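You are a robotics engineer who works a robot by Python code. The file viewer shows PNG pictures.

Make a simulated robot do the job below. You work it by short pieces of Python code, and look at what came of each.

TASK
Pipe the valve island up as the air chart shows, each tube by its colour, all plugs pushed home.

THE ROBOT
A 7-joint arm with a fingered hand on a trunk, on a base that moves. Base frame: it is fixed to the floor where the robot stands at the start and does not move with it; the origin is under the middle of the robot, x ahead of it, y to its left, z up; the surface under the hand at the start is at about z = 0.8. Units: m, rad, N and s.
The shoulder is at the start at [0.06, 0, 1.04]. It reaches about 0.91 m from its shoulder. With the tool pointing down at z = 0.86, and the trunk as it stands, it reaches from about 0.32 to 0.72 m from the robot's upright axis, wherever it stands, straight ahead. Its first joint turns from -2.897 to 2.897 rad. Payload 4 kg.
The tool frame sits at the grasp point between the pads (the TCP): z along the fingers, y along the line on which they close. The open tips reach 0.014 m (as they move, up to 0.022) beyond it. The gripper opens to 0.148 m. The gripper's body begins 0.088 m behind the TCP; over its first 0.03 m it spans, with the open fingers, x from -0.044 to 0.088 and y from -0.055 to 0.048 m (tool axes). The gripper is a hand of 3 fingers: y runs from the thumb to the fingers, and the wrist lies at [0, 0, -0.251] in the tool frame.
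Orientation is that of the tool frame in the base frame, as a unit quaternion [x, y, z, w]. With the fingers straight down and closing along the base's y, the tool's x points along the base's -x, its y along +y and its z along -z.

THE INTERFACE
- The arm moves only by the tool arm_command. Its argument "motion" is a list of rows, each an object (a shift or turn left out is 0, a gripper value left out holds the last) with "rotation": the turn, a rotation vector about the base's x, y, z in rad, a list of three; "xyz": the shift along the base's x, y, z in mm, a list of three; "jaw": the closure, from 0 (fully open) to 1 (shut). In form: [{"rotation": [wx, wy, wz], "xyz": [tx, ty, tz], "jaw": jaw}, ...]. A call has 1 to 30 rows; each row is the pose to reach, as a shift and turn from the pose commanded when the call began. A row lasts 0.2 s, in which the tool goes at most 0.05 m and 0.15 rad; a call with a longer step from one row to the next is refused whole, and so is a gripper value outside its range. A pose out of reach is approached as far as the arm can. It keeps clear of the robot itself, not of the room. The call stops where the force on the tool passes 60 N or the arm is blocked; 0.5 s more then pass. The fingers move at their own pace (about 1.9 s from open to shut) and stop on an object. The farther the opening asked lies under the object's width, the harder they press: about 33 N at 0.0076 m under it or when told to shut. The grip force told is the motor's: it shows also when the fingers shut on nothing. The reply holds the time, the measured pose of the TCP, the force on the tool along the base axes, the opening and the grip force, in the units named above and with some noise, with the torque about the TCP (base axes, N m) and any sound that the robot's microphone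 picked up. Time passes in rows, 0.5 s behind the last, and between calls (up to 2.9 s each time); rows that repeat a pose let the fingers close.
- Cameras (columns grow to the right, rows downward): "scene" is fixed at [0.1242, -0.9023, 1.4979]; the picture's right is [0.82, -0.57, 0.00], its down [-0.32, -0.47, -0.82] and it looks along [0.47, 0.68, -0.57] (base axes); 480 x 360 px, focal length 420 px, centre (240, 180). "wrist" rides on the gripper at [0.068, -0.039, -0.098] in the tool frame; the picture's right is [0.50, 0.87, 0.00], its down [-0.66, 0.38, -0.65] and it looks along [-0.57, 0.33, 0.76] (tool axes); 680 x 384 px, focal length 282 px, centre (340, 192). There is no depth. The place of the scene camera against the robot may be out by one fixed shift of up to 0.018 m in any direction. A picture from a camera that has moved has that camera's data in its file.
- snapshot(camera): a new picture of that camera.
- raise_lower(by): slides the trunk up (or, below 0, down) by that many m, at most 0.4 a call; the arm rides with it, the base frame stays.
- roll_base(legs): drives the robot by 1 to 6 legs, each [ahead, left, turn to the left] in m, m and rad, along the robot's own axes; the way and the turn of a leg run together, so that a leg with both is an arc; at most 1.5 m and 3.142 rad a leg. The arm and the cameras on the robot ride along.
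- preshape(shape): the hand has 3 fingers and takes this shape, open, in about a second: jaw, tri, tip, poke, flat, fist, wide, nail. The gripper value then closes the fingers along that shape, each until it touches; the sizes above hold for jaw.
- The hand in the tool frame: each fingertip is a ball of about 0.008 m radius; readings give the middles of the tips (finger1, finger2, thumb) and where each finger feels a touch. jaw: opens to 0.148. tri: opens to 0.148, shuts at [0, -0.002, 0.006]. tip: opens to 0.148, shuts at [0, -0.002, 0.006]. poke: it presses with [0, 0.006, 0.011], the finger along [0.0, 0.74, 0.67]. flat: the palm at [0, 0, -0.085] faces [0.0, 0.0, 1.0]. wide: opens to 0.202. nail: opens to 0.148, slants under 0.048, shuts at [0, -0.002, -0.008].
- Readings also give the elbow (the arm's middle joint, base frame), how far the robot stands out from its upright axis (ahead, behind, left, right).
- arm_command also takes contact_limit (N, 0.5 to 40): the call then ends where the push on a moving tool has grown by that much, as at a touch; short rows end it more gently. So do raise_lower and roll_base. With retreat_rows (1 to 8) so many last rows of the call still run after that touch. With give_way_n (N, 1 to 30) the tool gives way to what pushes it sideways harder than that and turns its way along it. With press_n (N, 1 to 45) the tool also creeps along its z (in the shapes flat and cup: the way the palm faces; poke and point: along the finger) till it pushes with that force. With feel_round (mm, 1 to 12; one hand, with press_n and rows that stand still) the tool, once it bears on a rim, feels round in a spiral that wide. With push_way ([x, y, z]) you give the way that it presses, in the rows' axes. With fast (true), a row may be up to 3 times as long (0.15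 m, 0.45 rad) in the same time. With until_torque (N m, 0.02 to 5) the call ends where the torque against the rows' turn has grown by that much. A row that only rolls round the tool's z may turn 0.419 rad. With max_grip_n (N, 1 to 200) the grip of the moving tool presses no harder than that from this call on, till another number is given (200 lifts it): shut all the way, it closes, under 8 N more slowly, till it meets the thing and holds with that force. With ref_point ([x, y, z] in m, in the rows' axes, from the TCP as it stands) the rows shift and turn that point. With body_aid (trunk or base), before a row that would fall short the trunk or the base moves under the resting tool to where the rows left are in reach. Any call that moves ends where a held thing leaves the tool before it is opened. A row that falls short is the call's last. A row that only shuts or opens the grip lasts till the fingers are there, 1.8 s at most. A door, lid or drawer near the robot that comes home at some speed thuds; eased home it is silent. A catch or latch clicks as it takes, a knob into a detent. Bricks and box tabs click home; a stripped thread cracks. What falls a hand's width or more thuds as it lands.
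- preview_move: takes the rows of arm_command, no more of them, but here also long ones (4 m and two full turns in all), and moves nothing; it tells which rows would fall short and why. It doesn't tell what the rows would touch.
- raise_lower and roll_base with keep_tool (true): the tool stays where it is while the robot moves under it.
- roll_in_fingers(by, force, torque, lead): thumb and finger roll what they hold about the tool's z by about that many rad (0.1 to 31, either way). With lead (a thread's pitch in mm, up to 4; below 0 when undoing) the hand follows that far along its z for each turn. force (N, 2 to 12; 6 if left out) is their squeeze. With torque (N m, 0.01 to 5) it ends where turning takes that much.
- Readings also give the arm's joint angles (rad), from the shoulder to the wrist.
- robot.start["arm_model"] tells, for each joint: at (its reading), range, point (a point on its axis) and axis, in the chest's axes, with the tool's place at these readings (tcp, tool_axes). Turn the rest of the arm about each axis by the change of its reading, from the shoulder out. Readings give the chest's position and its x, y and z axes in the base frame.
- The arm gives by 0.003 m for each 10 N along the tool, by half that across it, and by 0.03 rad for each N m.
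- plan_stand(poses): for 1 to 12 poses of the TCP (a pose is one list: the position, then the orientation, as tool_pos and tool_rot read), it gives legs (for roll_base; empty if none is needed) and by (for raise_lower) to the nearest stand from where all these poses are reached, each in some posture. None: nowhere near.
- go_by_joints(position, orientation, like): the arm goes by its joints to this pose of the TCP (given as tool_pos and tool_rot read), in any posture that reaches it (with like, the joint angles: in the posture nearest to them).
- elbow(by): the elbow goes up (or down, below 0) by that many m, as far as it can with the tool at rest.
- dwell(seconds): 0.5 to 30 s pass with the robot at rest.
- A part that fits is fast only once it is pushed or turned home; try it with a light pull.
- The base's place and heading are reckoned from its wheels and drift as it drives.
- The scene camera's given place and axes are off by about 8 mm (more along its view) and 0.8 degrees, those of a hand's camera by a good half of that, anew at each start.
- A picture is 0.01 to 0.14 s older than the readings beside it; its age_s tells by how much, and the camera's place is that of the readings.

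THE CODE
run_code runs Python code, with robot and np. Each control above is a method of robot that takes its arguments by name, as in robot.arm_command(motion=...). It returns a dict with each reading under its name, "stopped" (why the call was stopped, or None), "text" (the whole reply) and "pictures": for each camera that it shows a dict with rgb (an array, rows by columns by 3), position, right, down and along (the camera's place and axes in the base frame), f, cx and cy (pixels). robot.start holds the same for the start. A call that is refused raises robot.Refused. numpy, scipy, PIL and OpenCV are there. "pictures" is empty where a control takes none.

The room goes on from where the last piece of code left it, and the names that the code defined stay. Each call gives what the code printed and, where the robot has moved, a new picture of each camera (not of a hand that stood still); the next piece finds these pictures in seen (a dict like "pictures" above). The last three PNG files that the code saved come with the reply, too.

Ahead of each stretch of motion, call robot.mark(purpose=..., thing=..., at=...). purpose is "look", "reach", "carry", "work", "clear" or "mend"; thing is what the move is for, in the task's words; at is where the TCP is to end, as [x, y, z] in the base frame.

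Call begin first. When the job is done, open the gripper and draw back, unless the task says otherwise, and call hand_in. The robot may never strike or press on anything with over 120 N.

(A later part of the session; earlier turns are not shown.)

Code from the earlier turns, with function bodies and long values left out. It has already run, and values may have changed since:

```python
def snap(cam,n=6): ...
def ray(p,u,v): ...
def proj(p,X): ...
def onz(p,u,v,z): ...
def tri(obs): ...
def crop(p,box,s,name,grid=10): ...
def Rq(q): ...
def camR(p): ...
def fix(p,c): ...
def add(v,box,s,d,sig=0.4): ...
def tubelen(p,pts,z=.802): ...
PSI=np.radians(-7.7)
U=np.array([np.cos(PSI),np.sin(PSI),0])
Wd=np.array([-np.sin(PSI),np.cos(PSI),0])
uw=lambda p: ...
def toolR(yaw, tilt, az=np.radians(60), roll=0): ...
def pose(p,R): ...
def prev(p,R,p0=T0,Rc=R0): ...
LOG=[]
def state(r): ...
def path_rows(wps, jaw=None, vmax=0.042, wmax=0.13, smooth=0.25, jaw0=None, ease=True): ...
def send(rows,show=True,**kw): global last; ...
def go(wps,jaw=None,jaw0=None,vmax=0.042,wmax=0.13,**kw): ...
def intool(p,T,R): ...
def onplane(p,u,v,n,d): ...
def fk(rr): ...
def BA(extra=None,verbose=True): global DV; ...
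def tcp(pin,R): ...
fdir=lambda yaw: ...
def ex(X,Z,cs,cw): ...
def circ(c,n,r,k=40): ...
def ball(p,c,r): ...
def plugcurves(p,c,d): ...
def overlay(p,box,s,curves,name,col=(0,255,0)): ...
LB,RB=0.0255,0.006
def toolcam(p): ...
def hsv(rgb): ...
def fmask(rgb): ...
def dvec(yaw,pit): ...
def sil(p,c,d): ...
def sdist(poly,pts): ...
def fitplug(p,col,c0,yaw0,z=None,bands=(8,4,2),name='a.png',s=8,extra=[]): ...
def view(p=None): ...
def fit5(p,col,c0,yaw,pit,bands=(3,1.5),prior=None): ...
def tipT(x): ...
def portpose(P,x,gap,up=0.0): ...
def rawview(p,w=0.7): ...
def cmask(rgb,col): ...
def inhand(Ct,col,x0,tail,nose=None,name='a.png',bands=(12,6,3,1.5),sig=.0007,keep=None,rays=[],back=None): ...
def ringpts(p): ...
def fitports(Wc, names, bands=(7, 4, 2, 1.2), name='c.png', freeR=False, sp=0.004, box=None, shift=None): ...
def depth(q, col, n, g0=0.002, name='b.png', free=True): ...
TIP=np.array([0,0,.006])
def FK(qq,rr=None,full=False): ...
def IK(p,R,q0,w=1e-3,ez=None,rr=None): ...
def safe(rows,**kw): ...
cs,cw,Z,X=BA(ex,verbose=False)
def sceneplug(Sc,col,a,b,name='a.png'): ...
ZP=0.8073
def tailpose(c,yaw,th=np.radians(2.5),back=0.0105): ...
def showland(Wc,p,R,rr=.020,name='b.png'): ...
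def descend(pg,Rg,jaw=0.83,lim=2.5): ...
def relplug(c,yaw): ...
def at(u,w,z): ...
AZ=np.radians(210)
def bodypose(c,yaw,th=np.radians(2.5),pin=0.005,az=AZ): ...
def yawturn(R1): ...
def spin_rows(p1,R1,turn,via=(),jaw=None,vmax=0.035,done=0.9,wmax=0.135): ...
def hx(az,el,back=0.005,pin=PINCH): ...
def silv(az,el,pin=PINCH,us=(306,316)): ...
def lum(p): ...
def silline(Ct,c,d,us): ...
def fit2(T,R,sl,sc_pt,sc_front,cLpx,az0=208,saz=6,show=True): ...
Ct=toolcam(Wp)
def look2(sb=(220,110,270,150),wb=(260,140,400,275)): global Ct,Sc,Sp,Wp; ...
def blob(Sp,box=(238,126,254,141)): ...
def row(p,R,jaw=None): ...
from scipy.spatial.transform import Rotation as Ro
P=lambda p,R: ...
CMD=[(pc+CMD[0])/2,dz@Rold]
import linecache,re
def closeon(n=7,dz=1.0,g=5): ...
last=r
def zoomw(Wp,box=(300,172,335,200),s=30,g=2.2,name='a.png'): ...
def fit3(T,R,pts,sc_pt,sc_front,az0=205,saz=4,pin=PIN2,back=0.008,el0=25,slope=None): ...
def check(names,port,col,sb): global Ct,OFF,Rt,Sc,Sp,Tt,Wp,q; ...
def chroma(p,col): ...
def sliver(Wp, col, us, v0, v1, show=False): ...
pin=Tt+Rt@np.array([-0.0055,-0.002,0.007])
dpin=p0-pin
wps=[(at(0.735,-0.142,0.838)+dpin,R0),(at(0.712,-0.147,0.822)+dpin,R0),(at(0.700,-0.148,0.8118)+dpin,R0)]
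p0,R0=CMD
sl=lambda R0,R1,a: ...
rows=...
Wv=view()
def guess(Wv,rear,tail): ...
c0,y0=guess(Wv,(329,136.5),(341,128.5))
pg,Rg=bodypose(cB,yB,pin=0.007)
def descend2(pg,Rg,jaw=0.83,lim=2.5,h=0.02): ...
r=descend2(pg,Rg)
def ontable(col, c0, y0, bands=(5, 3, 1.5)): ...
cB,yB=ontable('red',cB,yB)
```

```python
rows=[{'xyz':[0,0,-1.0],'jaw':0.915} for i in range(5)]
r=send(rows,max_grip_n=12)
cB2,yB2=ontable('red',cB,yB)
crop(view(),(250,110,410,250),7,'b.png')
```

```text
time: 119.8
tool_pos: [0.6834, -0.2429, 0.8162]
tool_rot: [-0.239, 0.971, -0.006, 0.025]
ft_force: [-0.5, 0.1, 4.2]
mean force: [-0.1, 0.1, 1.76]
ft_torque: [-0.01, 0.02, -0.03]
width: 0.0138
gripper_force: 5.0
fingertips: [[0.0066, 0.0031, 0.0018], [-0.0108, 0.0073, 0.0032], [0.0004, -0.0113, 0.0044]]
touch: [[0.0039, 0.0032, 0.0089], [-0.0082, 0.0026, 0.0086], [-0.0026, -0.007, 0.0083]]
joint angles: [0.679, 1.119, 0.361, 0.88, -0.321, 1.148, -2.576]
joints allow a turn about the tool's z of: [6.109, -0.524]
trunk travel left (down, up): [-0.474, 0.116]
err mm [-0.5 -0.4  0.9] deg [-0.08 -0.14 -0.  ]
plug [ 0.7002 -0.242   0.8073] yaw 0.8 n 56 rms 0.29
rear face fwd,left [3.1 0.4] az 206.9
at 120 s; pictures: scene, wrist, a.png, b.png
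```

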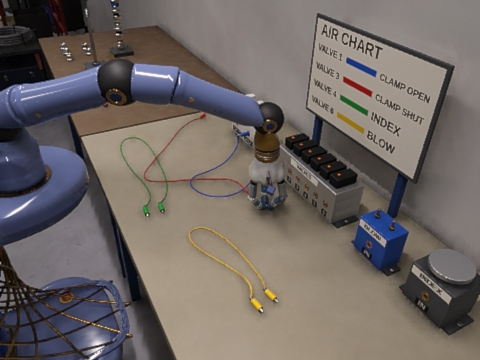

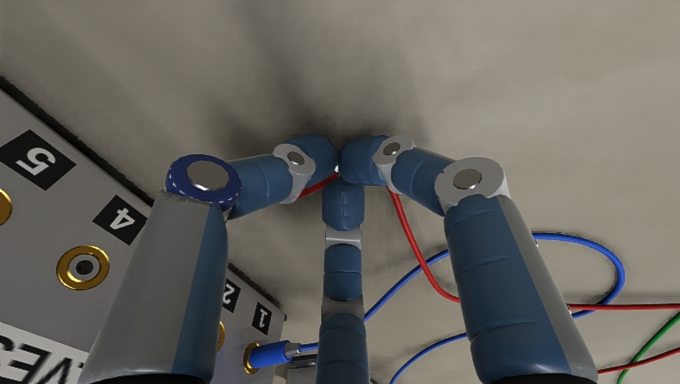

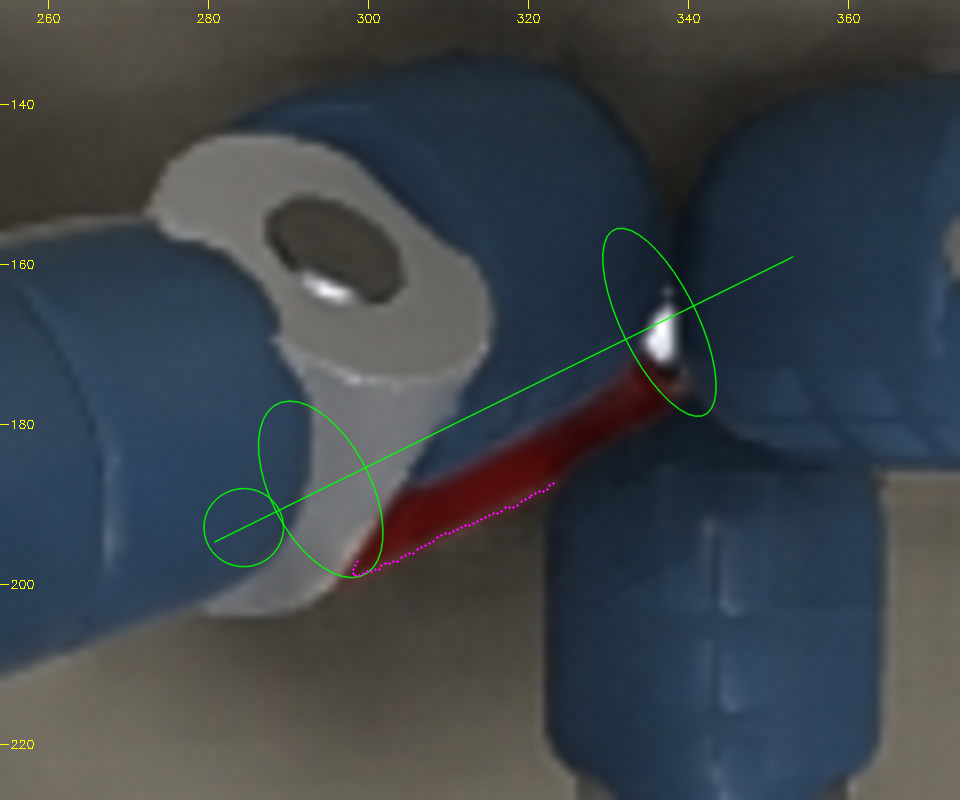

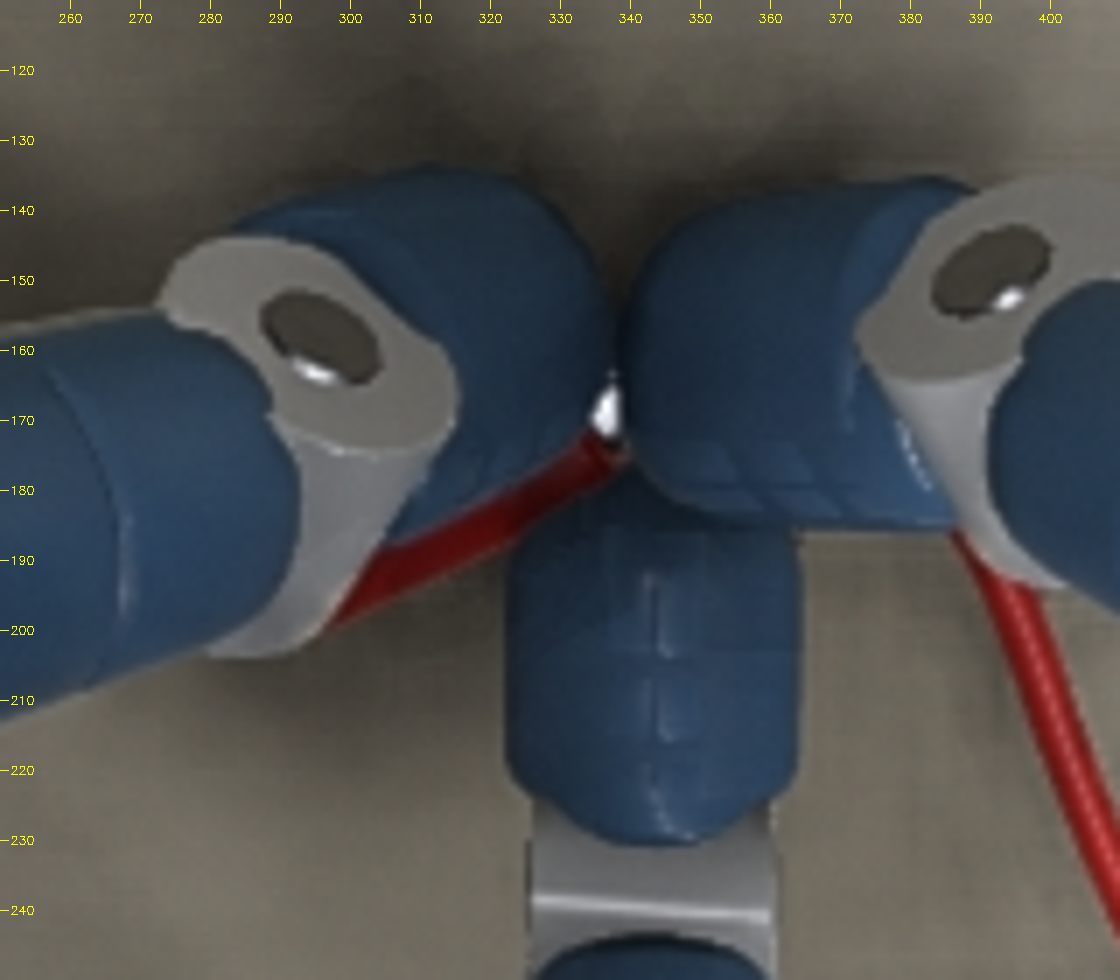

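```python
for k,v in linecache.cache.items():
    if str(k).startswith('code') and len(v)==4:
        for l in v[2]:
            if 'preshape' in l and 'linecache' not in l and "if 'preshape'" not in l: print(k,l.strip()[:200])
print(set(l.get('shape') for l in LOG))
for l in LOG:
    if l.get('shape')!='jaw' or l.get('touch'):
        print(l['time'],l.get('shape'),l['width'],l['gripper_force'],np.round(np.array(l['fingertips'])*1000).astype(int).tolist())
```

```text
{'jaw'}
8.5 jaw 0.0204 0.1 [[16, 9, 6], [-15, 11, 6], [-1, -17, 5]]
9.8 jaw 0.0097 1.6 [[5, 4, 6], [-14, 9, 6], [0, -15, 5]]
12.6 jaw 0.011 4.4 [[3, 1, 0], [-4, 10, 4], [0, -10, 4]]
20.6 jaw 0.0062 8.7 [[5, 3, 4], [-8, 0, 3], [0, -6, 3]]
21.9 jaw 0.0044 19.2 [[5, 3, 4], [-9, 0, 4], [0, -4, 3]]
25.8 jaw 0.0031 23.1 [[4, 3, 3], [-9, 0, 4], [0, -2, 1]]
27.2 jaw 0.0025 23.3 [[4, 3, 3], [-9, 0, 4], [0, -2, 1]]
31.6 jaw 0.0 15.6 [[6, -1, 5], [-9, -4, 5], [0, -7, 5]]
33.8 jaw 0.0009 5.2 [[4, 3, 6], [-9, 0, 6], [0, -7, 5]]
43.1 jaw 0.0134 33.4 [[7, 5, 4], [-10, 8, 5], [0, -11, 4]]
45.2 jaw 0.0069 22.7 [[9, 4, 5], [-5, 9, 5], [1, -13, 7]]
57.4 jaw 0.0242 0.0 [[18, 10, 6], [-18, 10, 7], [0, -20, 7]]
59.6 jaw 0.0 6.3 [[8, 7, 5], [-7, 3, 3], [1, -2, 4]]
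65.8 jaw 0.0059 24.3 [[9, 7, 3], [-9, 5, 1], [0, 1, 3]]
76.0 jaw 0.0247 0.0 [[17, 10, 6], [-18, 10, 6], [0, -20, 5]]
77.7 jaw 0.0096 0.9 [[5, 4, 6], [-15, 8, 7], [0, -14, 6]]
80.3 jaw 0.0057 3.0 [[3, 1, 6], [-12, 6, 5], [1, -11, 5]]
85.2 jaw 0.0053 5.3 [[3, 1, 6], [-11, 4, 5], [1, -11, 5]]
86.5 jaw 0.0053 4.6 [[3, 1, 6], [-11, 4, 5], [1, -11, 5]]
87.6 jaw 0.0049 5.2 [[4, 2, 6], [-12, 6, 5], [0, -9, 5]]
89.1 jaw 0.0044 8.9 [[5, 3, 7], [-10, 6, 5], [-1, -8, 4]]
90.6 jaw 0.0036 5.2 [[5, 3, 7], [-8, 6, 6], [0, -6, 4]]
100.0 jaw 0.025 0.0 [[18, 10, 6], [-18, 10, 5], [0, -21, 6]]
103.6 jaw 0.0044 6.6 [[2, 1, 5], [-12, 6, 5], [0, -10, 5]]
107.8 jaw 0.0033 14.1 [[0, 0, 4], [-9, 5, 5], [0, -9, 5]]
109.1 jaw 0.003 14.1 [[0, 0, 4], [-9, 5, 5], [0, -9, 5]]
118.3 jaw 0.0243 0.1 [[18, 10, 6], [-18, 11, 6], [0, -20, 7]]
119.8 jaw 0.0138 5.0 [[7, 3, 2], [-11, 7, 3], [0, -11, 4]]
at 120 s; pictures: none, as the robot has not moved
```

```python
rows=[{'xyz':[0,0,z]} for z in (2,5,9)]
r=send(rows)
crop(view(),(250,110,410,250),7,'b.png')
```

```text
time: 121.1
tool_pos: [0.6838, -0.2422, 0.8243]
tool_rot: [-0.239, 0.971, -0.005, 0.024]
ft_force: [0.3, -0.4, -0.4]
ft_torque: [0.0, -0.01, 0.01]
width: 0.013
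gripper_force: 0.0
fingertips: [[0.0123, 0.0077, 0.005], [-0.0123, 0.0069, 0.0061], [0.0005, -0.014, 0.0058]]
joint angles: [0.677, 1.11, 0.363, 0.874, -0.319, 1.166, -2.576]
joints allow a turn about the tool's z of: [6.109, -0.524]
trunk travel left (down, up): [-0.474, 0.116]
stopped in row 3: the held thing left the tool; the commanded pose is now the measured one
err mm [0. 0. 0.] deg [0. 0. 0.]
at 121 s; pictures: scene, wrist, b.png
```

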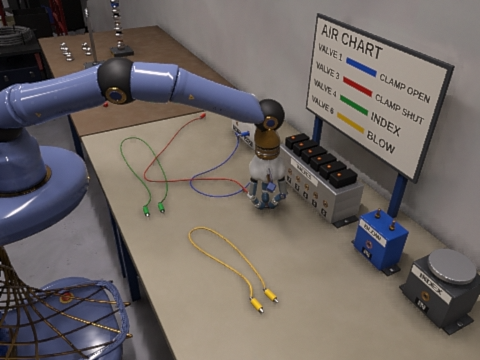

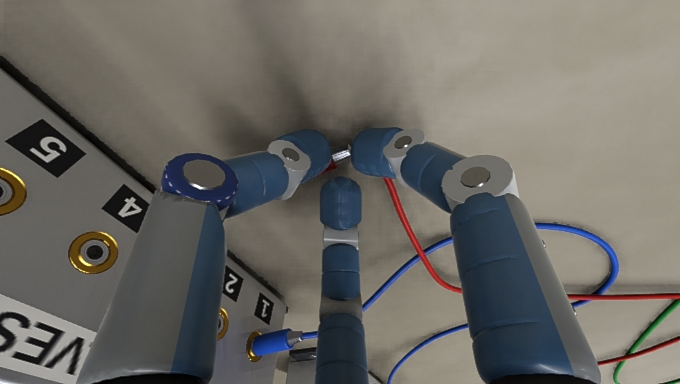

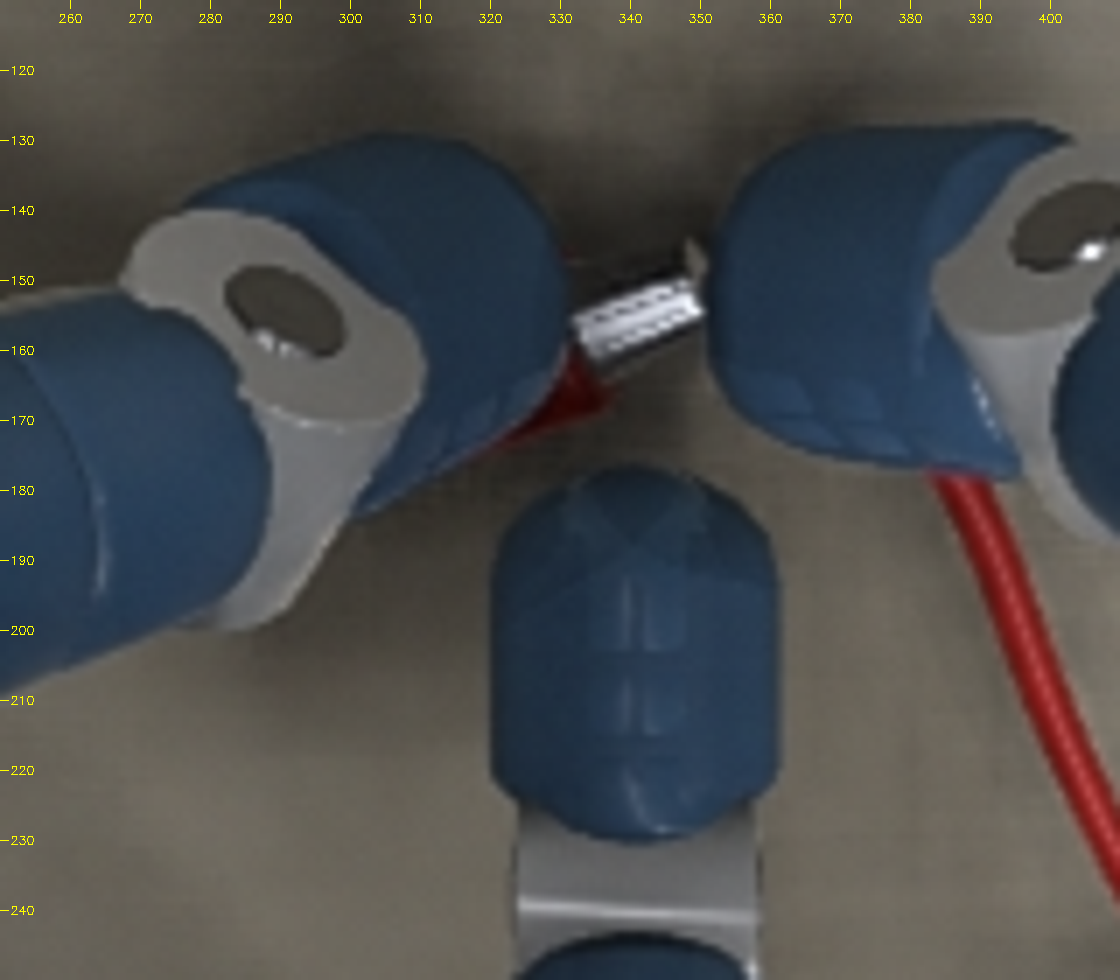

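```python
r=send([{'xyz':[0,0,8]},{'xyz':[0,0,16]}],show=False)
r=robot.preshape(shape='nail'); last=r
print(r['text'])
r=send([{'xyz':[0,0,0],'jaw':0.83}])
crop(view(),(200,60,480,300),4,'b.png')
Sp=robot.snapshot(camera='scene')['pictures']['scene']; crop(Sp,(235,165,305,225),14,'a.png')
```

```text
time: 122.7
tool_pos: [0.6831, -0.2453, 0.8406]
tool_rot: [-0.239, 0.971, -0.005, 0.024]
ft_force: [-0.2, -0.1, 0.3]
ft_torque: [0.02, -0.01, 0.01]
width: 0.1409
gripper_force: 0.1
shape: nail
fingertips: [[0.0692, 0.0397, 0.0076], [-0.0682, 0.0391, 0.0067], [0.0013, -0.0778, 0.0073]]
joint angles: [0.677, 1.091, 0.367, 0.86, -0.316, 1.197, -2.581]
elbow: [0.4015, -0.0745, 1.1616]
trunk travel left (down, up): [-0.474, 0.116]
robot x, y, heading: [0.1142, 0.15, -0.13]
stands out: [0.672, 0.354, 0.312, 0.417]
chest position: [0.1156, 0.15, 1.0384]
chest axes: [[0.9914, -0.1306, -0.0001], [0.1306, 0.9914, 0.0], [0.0001, -0.0001, 1.0]]
time: 125.6
tool_pos: [0.6831, -0.2452, 0.8406]
tool_rot: [-0.239, 0.971, -0.005, 0.024]
ft_force: [-0.7, 0.3, 0.0]
mean force: [-0.13, -0.03, 0.17]
ft_torque: [0.0, -0.02, -0.06]
width: 0.024
gripper_force: 0.1
fingertips: [[0.0152, 0.0091, -0.0097], [-0.0149, 0.0088, -0.0094], [0.0004, -0.0201, -0.0088]]
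joint angles: [0.677, 1.091, 0.367, 0.86, -0.316, 1.197, -2.581]
joints allow a turn about the tool's z of: [5.934, -0.524]
trunk travel left (down, up): [-0.474, 0.116]
err mm [-0.7 -3.   0.3] deg [0. 0. 0.]
at 126 s; pictures: scene, wrist, b.png, a.png
```

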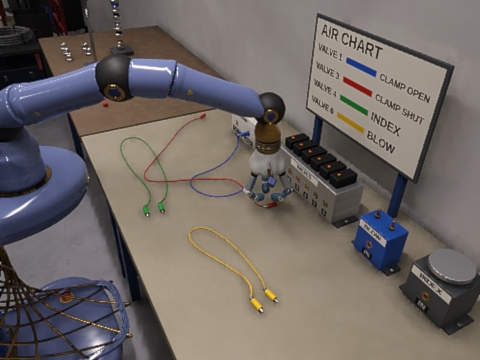

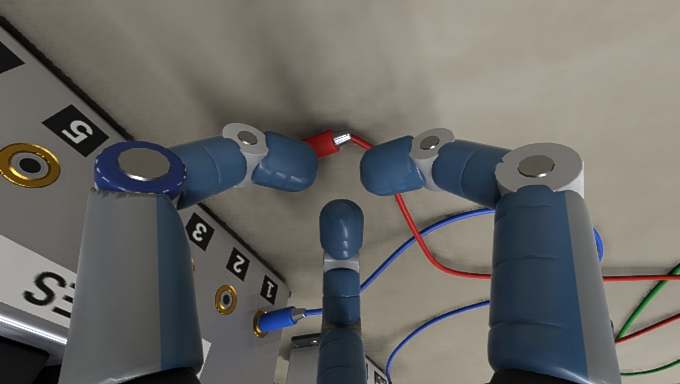

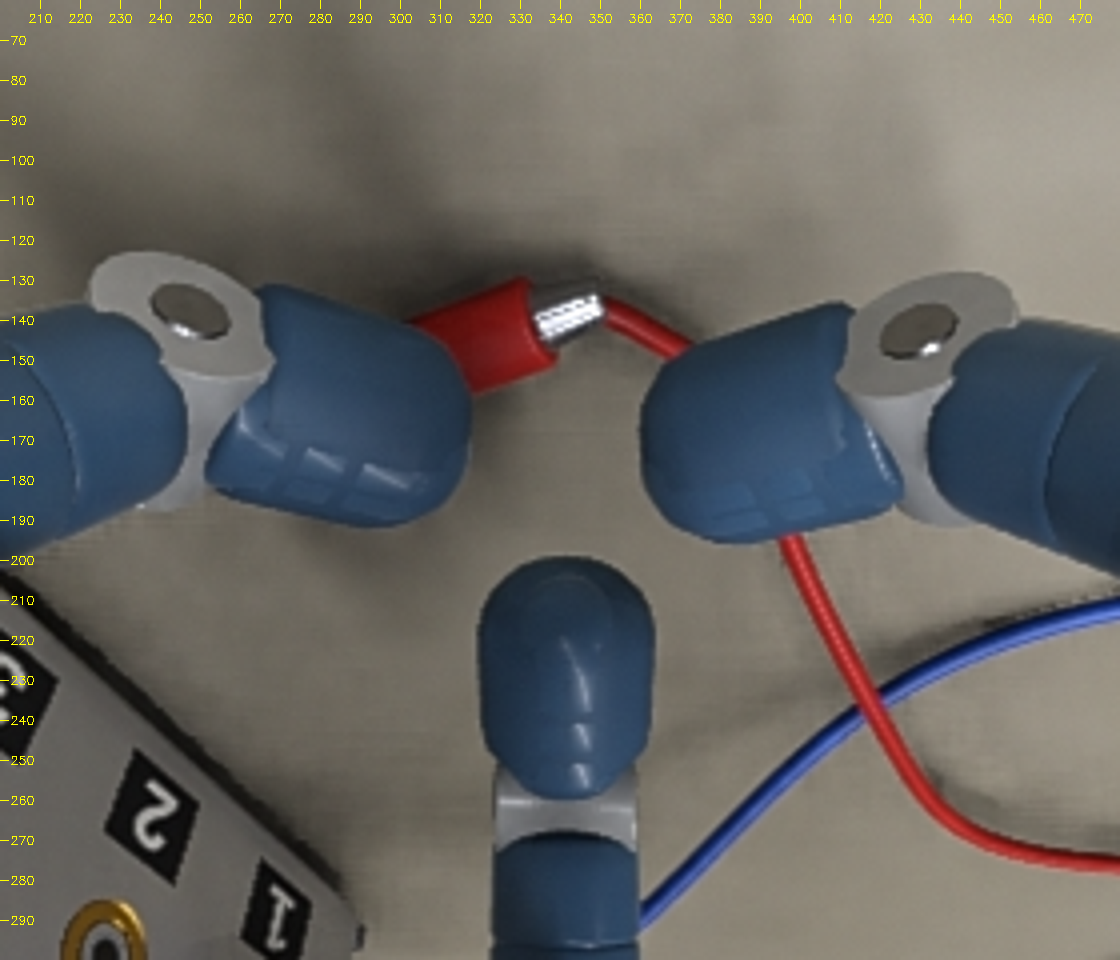

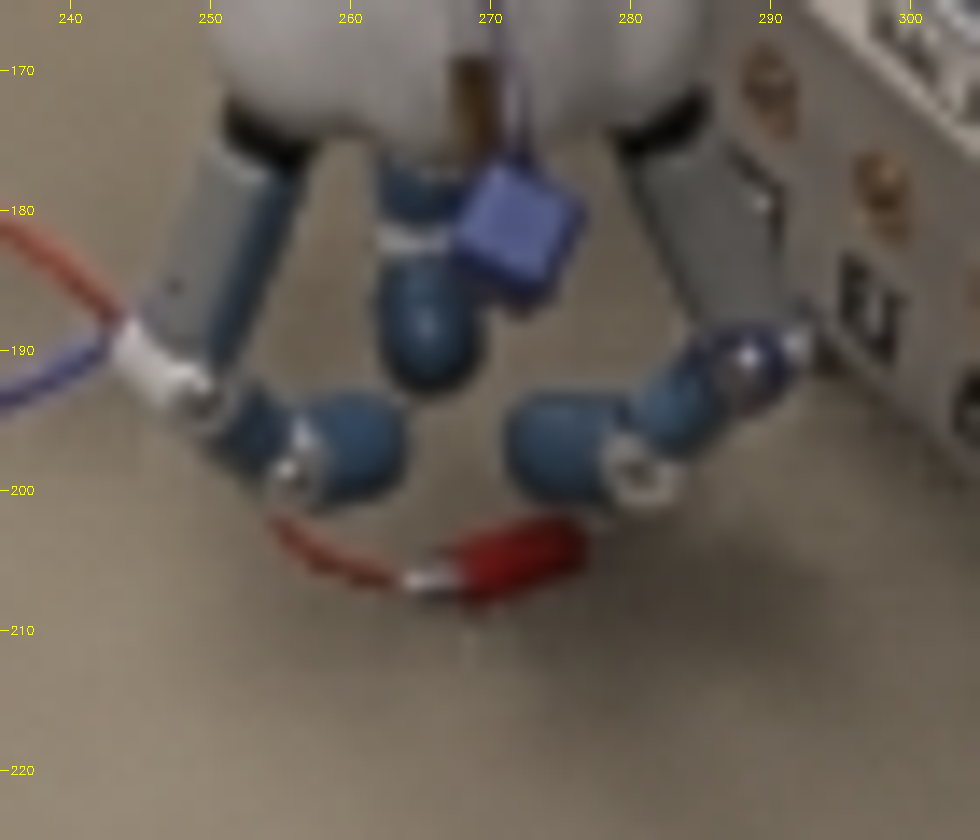

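```python
am=robot.start['arm_model']
print([(j['range']) for j in am['joints']] if 'joints' in am else am.keys())
AZ2=np.radians(330)
def tail2(c,yaw,th=2.5,back=0.012,az=AZ2):
    R=toolR(yaw,np.radians(th),az);p=c-fdir(yaw)*(LB/2+back);p[2]=ZP+.002
    return p-R@TIP,R
def HXn(el,az=330,back=0.013):
    d=dvec(np.radians(az),np.radians(el)); pin=dvec(AZ2,0)*0.006+[0,0,0.0075]
    return np.r_[pin+d*(back-0.006+LB/2),np.radians(az),np.radians(el)]
def ikw(p,R,w_base,q0):
    wb=uw(np.r_[last['robot x, y, heading'][:2],0])[1]
    return IK(p+Wd*(wb-w_base),R,np.array(q0))
wb=uw(np.r_[last['robot x, y, heading'][:2],0])[1]; print(wb)
for nm,(p,R),ws in (('redB',tail2(cB2,yB2),[wb]),('v3',portpose(X['v3'],HXn(22),-0.02),[wb]),('redA',tail2(X['redA'],np.radians(31)),[wb]),('cL',portpose(X['cL'],HXn(22),-0.02),[wb]),
   ('greenA',tail2(X['greenA'],np.radians(-102)),[wb,0.0,-0.1]),('greenB',tail2(X['greenB'],np.radians(-102)),[wb,0.0,-0.1]),('yelA',tail2(X['yelA'],np.radians(-87)),[0.0,-0.1,-0.2]),
   ('v4',portpose(X['v4'],HXn(22),-0.02),[wb,-0.1,-0.3]),('v6',portpose(X['v6'],HXn(22),-0.02),[wb,-0.1,-0.3]),('blow',portpose(X['blow'],HXn(22),-0.02),[0,-0.1,-0.3]),('index',portpose(X['index'],HXn(22),-0.02),[-0.1,-0.2,-0.3])):
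    for w_ in ws:
        qq,e=ikw(p,R,w_,[0.4,0.9,0.0,1.2,0,0.9,2.3]); print(nm,round(w_,2),np.round(qq,2),round(float(e),4))
```

```text
dict_keys(['at', 'range', 'point', 'axis', 'slides', 'tcp', 'tool_axes'])
0.16394870233199438
redB 0.16 [ 0.6   1.08  0.15  0.93 -0.12  1.11  1.47] 0.0
v3 0.16 [ 0.62  1.03  0.25  0.97 -0.03  0.82  1.59] 0.0
redA 0.16 [-0.26  1.1   0.22  0.89 -0.2   1.13  1.86] 0.0
cL 0.16 [-0.07  0.79  0.07  1.42 -0.18  0.56  2.34] 0.0
greenA 0.16 [ 0.19  0.36 -0.38  2.37  0.22  0.42  3.  ] 0.0
greenA 0.0 [-0.96  0.47 -1.04  2.51  0.79  0.51  3.  ] 0.0
greenA -0.1 [-1.52  0.93 -1.39  2.45  1.2   0.96  3.  ] 0.0
greenB 0.16 [ 0.11  0.44 -0.42  2.25  0.28  0.49  3.  ] 0.0
greenB 0.0 [-0.88  0.55 -0.99  2.38  0.8   0.59  3.  ] 0.0
greenB -0.1 [-1.4   0.97 -1.36  2.33  1.19  1.    3.  ] 0.0
yelA 0.0 [ 0.66  0.79 -0.21  1.51  0.17  0.82  2.57] 0.0
yelA -0.1 [ 0.46  0.64 -0.23  1.81  0.17  0.67  2.7 ] 0.0
yelA -0.2 [ 0.24  0.53 -0.25  2.02  0.17  0.58  2.89] 0.0
v4 0.16 [ 0.64  1.12  0.23  0.78 -0.    0.93  1.52] 0.0
v4 -0.1 [ 0.25  0.79  0.18  1.42 -0.13  0.56  2.05] 0.0
v4 -0.3 [-0.21  0.82  0.03  1.36 -0.19  0.6   2.47] 0.0
v6 0.16 [0.66 1.4  0.02 0.22 0.22 1.18 1.39] 0.1277
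v6 -0.1 [ 0.41  0.84  0.23  1.33 -0.11  0.61  1.88] 0.0
v6 -0.3 [-0.03  0.78  0.08  1.43 -0.17  0.55  2.31] 0.0
blow 0 [0.66 1.39 0.03 0.22 0.22 1.18 1.4 ] 0.1084
blow -0.1 [ 0.63  1.06  0.24  0.9  -0.02  0.86  1.56] 0.0
blow -0.3 [ 0.34  0.81  0.2   1.39 -0.12  0.58  1.96] 0.0
index -0.1 [ 0.71  1.41 -0.02  0.22  0.29  1.09  1.32] 0.3562
index -0.2 [0.65 1.26 0.19 0.48 0.04 1.08 1.46] 0.0
index -0.3 [ 0.59  0.99  0.25  1.05 -0.05  0.77  1.64] 0.0
at 126 s; pictures: none, as the robot has not moved
```

```python
r=robot.preshape(shape='jaw'); last=r
cB=cB2.copy(); yB=np.radians(-4)
pg,Rg=tail2(cB,yB)
robot.mark(purpose='mend',thing='grip red plug anew at its ferrule',at=[float(v) for v in pg])
hov=pg+[0,0,0.032]
t=yawturn(Rg); print(np.degrees(t))
t=t-2*np.pi if t>0 else t
rows=spin_rows(hov,Rg,t,jaw=0.83,done=1.0,wmax=0.36)
print(len(rows))
r=safe(rows,fast=True)
Wv=view(); crop(Wv,(240,20,440,220),5,'a.png')
```

```text
118.39485326965536
13
time: 129.6
tool_pos: [0.674, -0.2408, 0.8474]
tool_rot: [0.956, -0.294, 0.022, -0.007]
ft_force: [-0.7, -0.1, -1.1]
ft_torque: [0.0, -0.03, 0.02]
width: 0.0238
gripper_force: 0.0
fingertips: [[0.0129, 0.0071, 0.004], [-0.0117, 0.0069, 0.0031], [0.0004, -0.0196, 0.0047]]
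joint angles: [0.379, 1.044, -0.358, 0.932, 0.367, 1.182, 1.339]
joints allow a turn about the tool's z of: [1.745, -4.712]
trunk travel left (down, up): [-0.474, 0.116]
err mm [-1.3 -0.5  0.1] deg [ 0.21 -0.15 -0.18]
at 130 s; pictures: scene, wrist, a.png
```

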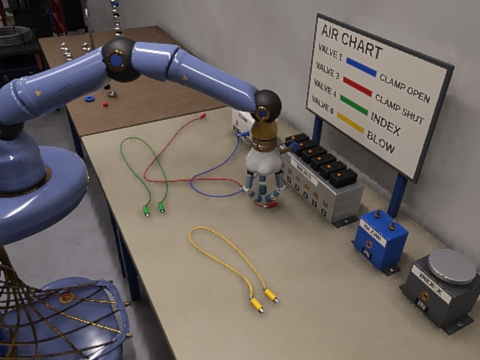

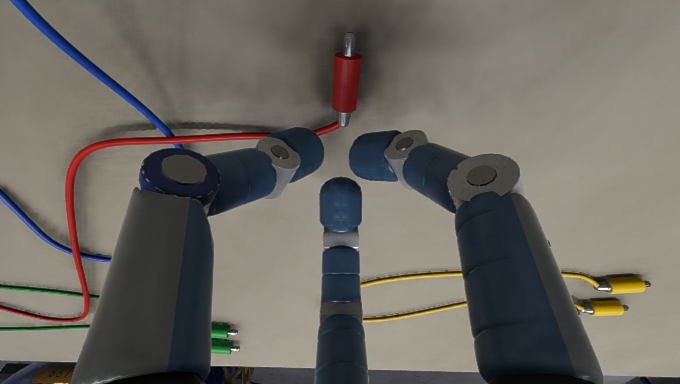

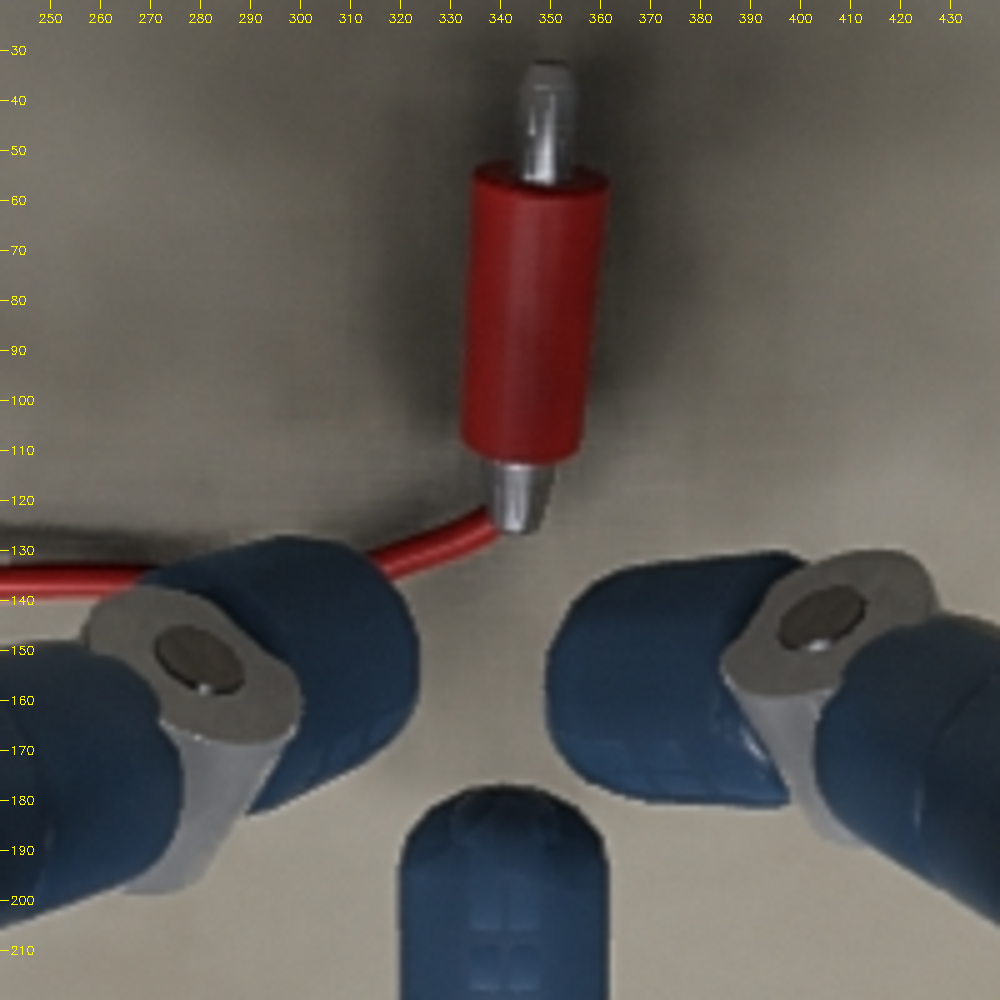

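```python
cB,yB=fitplug(Wv,'red',cB,yB,z=ZP+0.0004,bands=(8,4,2),name='a.png')
f=fdir(yB)
for nm,px in (('tip',(350,32)),('front',(348.2,54.5)),('ferrule end',(343.4,123.5)),('tubeA',(320,134)),('tubeB',(270,136))):
    p=onz(Wv,px[0],px[1],0.8077 if not nm.startswith('tube') else 0.806); print(nm,np.round([(p-cB)@f*1000,(p-cB)@np.cross([0,0,1],f)*1000],1))
print('width',np.linalg.norm(onz(Wv,334.2,57,0.8077)-onz(Wv,361.8,58.5,0.8077)),'stem',np.linalg.norm(onz(Wv,343.7,42,0.8077)-onz(Wv,355.3,42.7,0.8077)))
pg,Rg=tail2(cB,yB,back=0.0115); showland(Wv,pg,Rg)
print(pg,uw(pg+Rg@Ct['position']))
```

```text
plug [ 0.7024 -0.2436  0.8077] yaw -7.6 n 260 rms 0.78
tip [22.2 -0.3]
front [13.  -0.3]
ferrule end [-21.2  -0.5]
tubeA [-29.1  12. ]
tubeB [-32.1  39.9]
width 0.01287072679983673 stem 0.005246730589822457
[ 0.6781 -0.2403  0.8153] [ 0.7761 -0.1457  0.9174]
at 130 s; pictures: a.png, b.png
```

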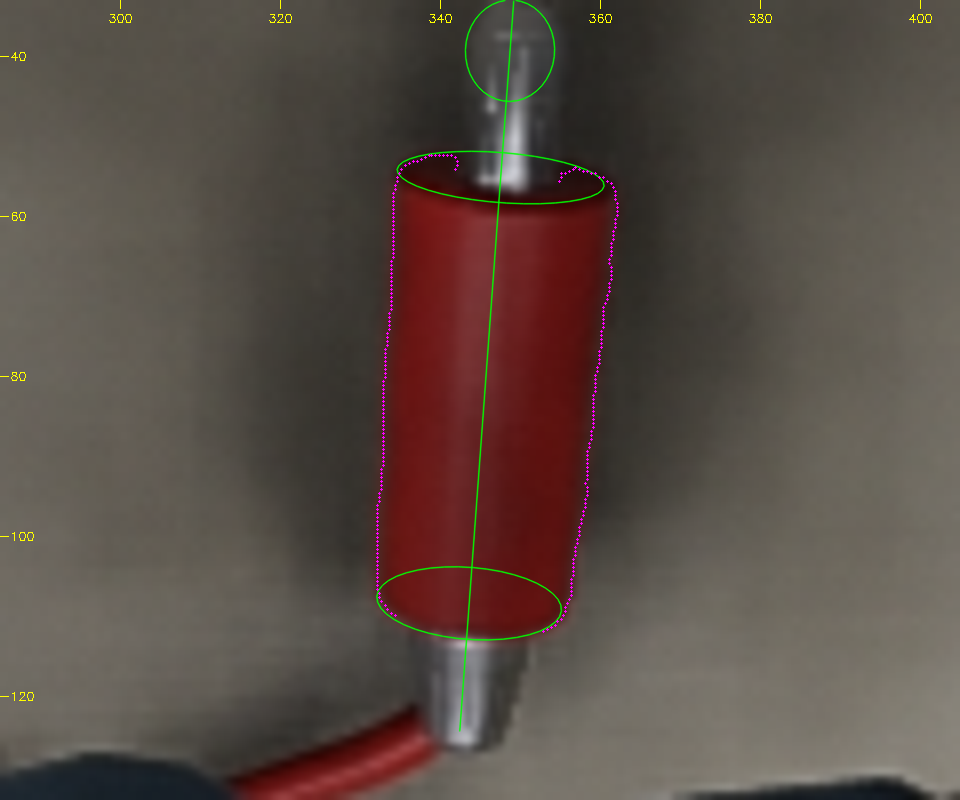

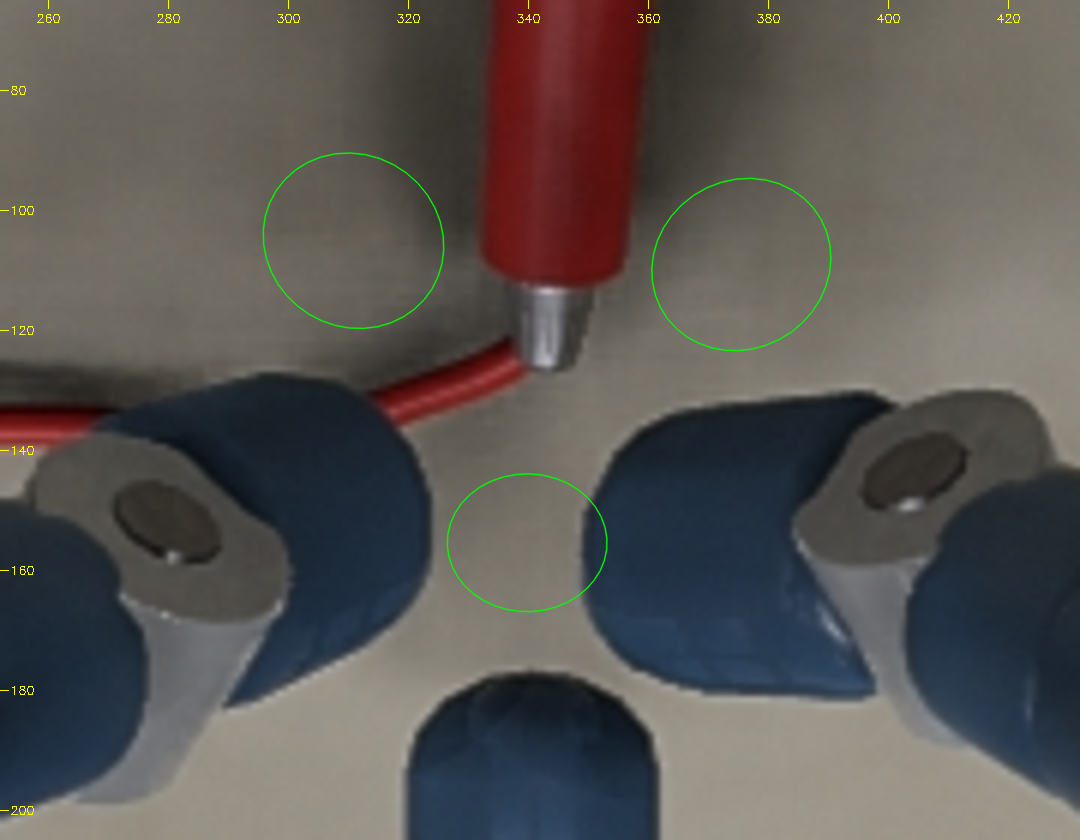

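```python
RB=0.0065; LB=0.026; LS=0.0093; ZA=0.8078
def tail2(c,yaw,th=1.0,back=0.0115,az=AZ2):
    R=toolR(yaw,np.radians(th),az);p=c-fdir(yaw)*(LB/2+back);p[2]=0.8093
    return p-R@TIP,R
cB,yB=fitplug(Wv,'red',cB,yB,z=ZA,bands=(3,1.5),name='a.png')
pg,Rg=tail2(cB,yB)
r=descend2(pg,Rg,jaw=0.80)
print(r['fingertips'])
def ontable(col,c0,y0,bands=(5,3,1.5)):
    W=view(); W['position']=W['position']+[0,0,0.8153-CMD[0][2]]
    c,y=fitplug(W,col,c0,y0,z=ZA,bands=bands,name='a.png'); T=np.r_[CMD[0][:2],0.8153]; R=Rq(last['tool_rot'])
    f=R@dvec(AZ2,0); l=R@dvec(AZ2-np.pi/2,0); rear=c-fdir(y)*LB/2-T-R@TIP
    print('rear face fwd,left',np.round([rear@f*1000,rear@l*1000],1),'az',round(np.degrees(np.arctan2(*(R.T@fdir(y))[[1,0]]))%360,1))
    return c,y
cB,yB=ontable('red',cB,yB)
```

```text
plug [ 0.7021 -0.2439  0.8078] yaw -7.9 n 255 rms 0.28
stopped in row 7: the force on the tool changed by as much as was asked; the commanded pose now lies on the row's line, as far along as the tool got [-0.9, 0.6, 0.8] [None, [-0.0186, 0.0129, 0.0155], None] z-plan -0.7
[[0.0198, 0.0102, 0.0068], [-0.0201, 0.0108, 0.0063], [0.0001, -0.0229, 0.0068]]
plug [ 0.7014 -0.2452  0.8078] yaw -7.2 n 303 rms 0.41
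rear face fwd,left [11.1 -0.8] az 329.3
at 132 s; pictures: scene, wrist, a.png
```

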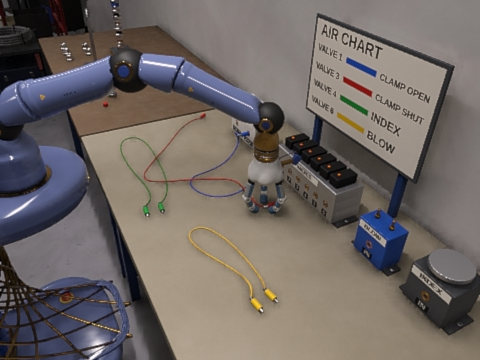

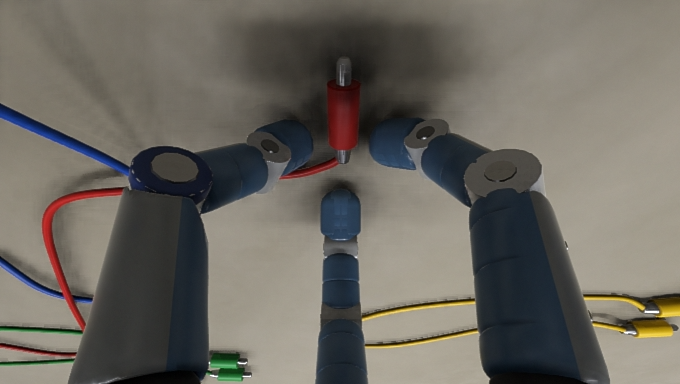

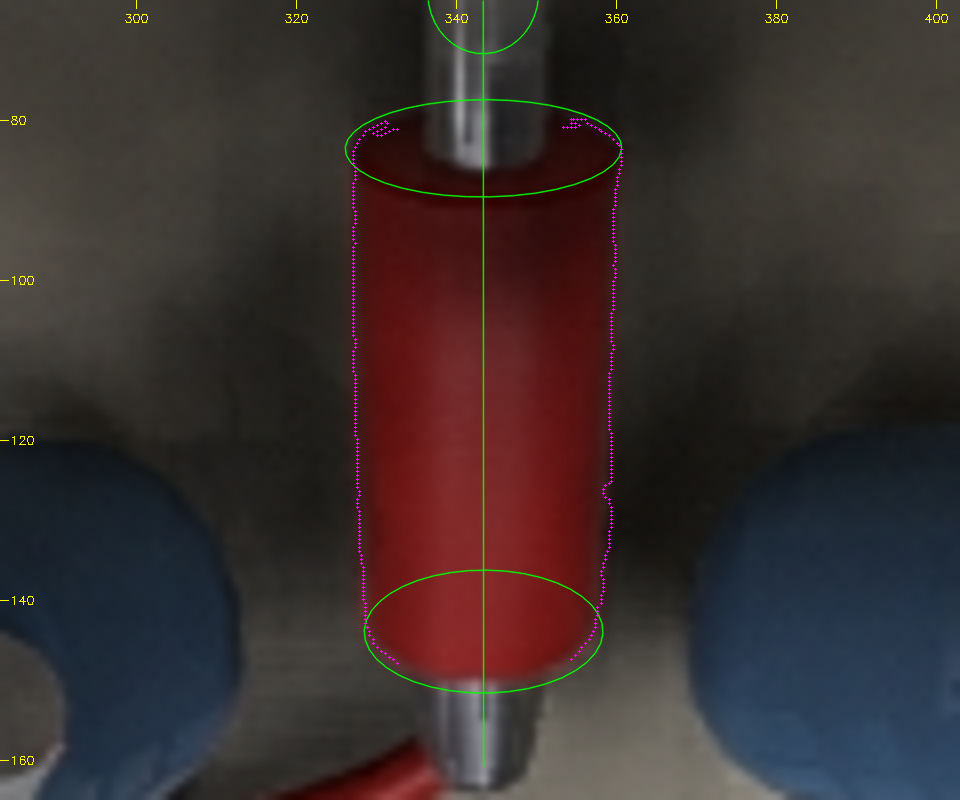

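```python
rows=[{'xyz':[0,0,-1.5],'jaw':1.0} for i in range(7)]
r=send(rows,max_grip_n=5)
cB2,yB2=ontable('red',cB+fdir(yB)*0.002,yB)
crop(view(),(270,30,420,220),6,'b.png')
```

```text
time: 133.9
tool_pos: [0.6772, -0.2414, 0.8151]
tool_rot: [0.946, -0.324, 0.008, -0.003]
ft_force: [-0.1, 0.9, 2.7]
mean force: [0.14, -0.12, 3.74]
ft_torque: [-0.02, 0.03, -0.03]
width: 0.0013
gripper_force: 5.0
fingertips: [[0.0096, 0.0067, 0.007], [-0.0044, 0.0024, 0.0067], [-0.0002, -0.0119, 0.0057]]
touch: [[0.0061, 0.001, 0.0079], [-0.0016, 0.0029, 0.0136], [0.0047, -0.0077, 0.0087]]
joint angles: [0.374, 1.122, -0.37, 0.876, 0.37, 1.182, 1.419]
joints allow a turn about the tool's z of: [1.745, -4.887]
trunk travel left (down, up): [-0.474, 0.116]
err mm [-0.3 -0.1  2. ] deg [ 0.11 -0.04  0.11]
plug [ 0.7026 -0.2435  0.8078] yaw -4.5 n 258 rms 0.36
rear face fwd,left [12.1  0.4] az 326.7
at 134 s; pictures: scene, wrist, a.png, b.png
```

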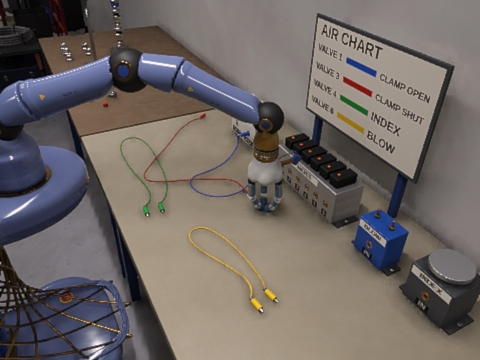

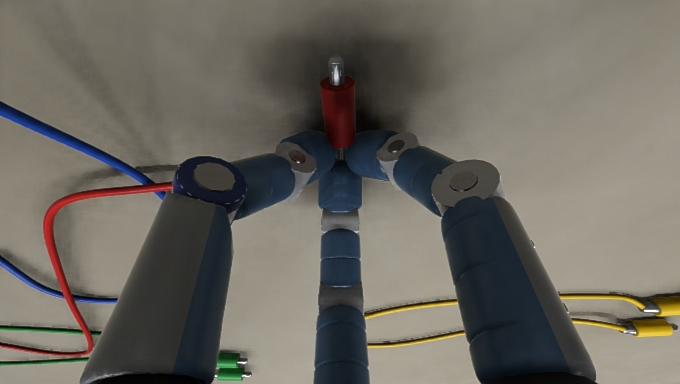

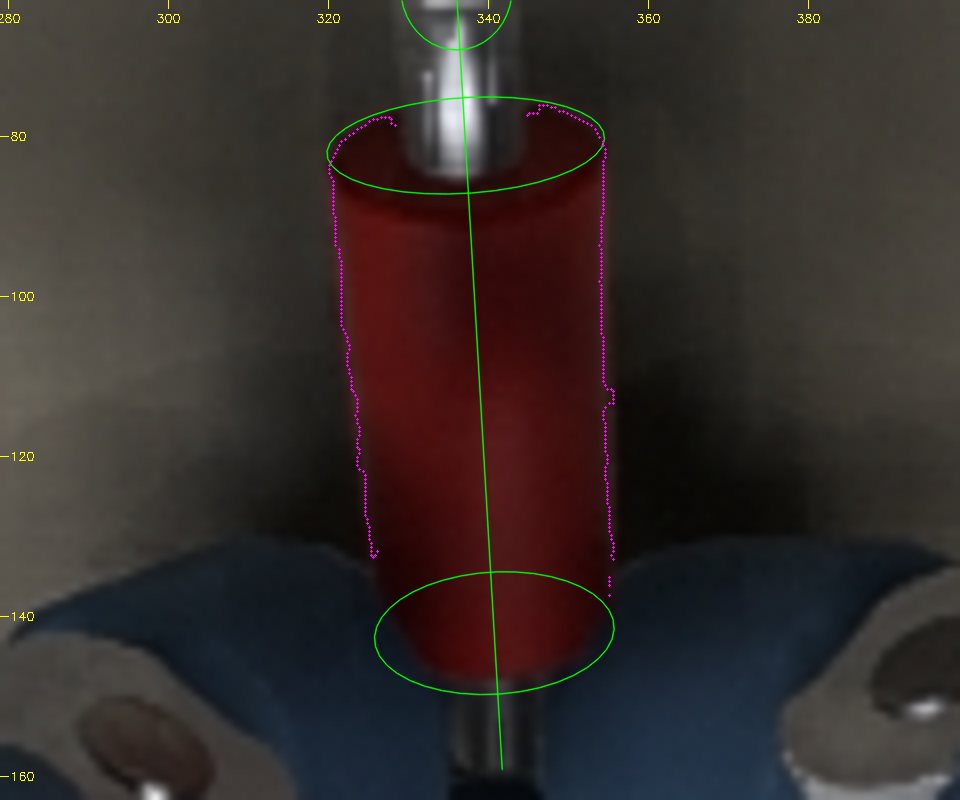

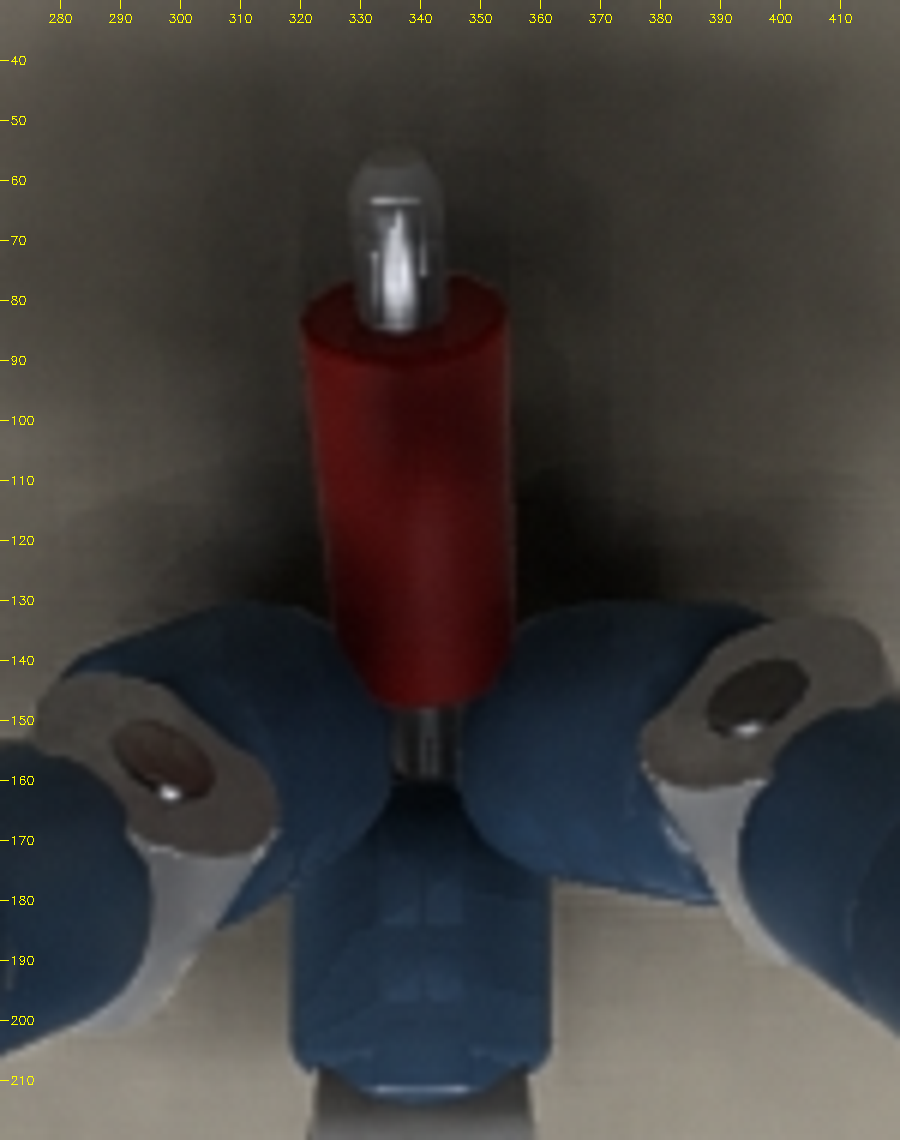

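```python
HX=HXn(8,az=327,back=0.012)
pv,Rv=portpose(X['v3'],HX,0.035)
robot.mark(purpose='carry',thing='red tube plug to valve 3',at=[float(v) for v in pv])
p0,R0=CMD
rows=[row(p0,R0,1.0)]*4+[row(p0+[0,0,0.003],R0,1.0)]+[row(p0+[0,0,0.009],R0,1.0)]
rows+=[row(p0+(pv-p0)*np.array([a*a,a*a,0])+[0,0,0.009+(pv[2]-p0[2]-0.009)*b],sl(R0,Rv,a),1.0) for a,b in ((0.3,0.35),(0.6,0.7),(0.85,0.92),(1,1))]
r=safe(rows,max_grip_n=14)
look2(sb=(255,160,315,205),wb=(270,20,410,200))
```

```text
time: 136.4
tool_pos: [0.7143, -0.2276, 0.8583]
tool_rot: [0.935, -0.347, 0.069, -0.014]
ft_force: [-1.0, -0.7, 0.4]
ft_torque: [0.0, 0.01, -0.03]
width: 0.0005
gripper_force: 7.0
fingertips: [[0.0051, 0.0059, 0.0053], [-0.0037, 0.003, 0.0057], [-0.0002, -0.0104, 0.0066]]
touch: [-, -, [0.0026, -0.0035, 0.0086]]
joint angles: [0.342, 1.04, -0.356, 0.913, 0.414, 1.122, 1.475]
joints allow a turn about the tool's z of: [1.745, -4.887]
trunk travel left (down, up): [-0.474, 0.116]
err mm [2.5 0.7 0.9] deg [-0.17 -0.05 -0.03]
at 136 s; pictures: scene, wrist, a.png, b.png
```

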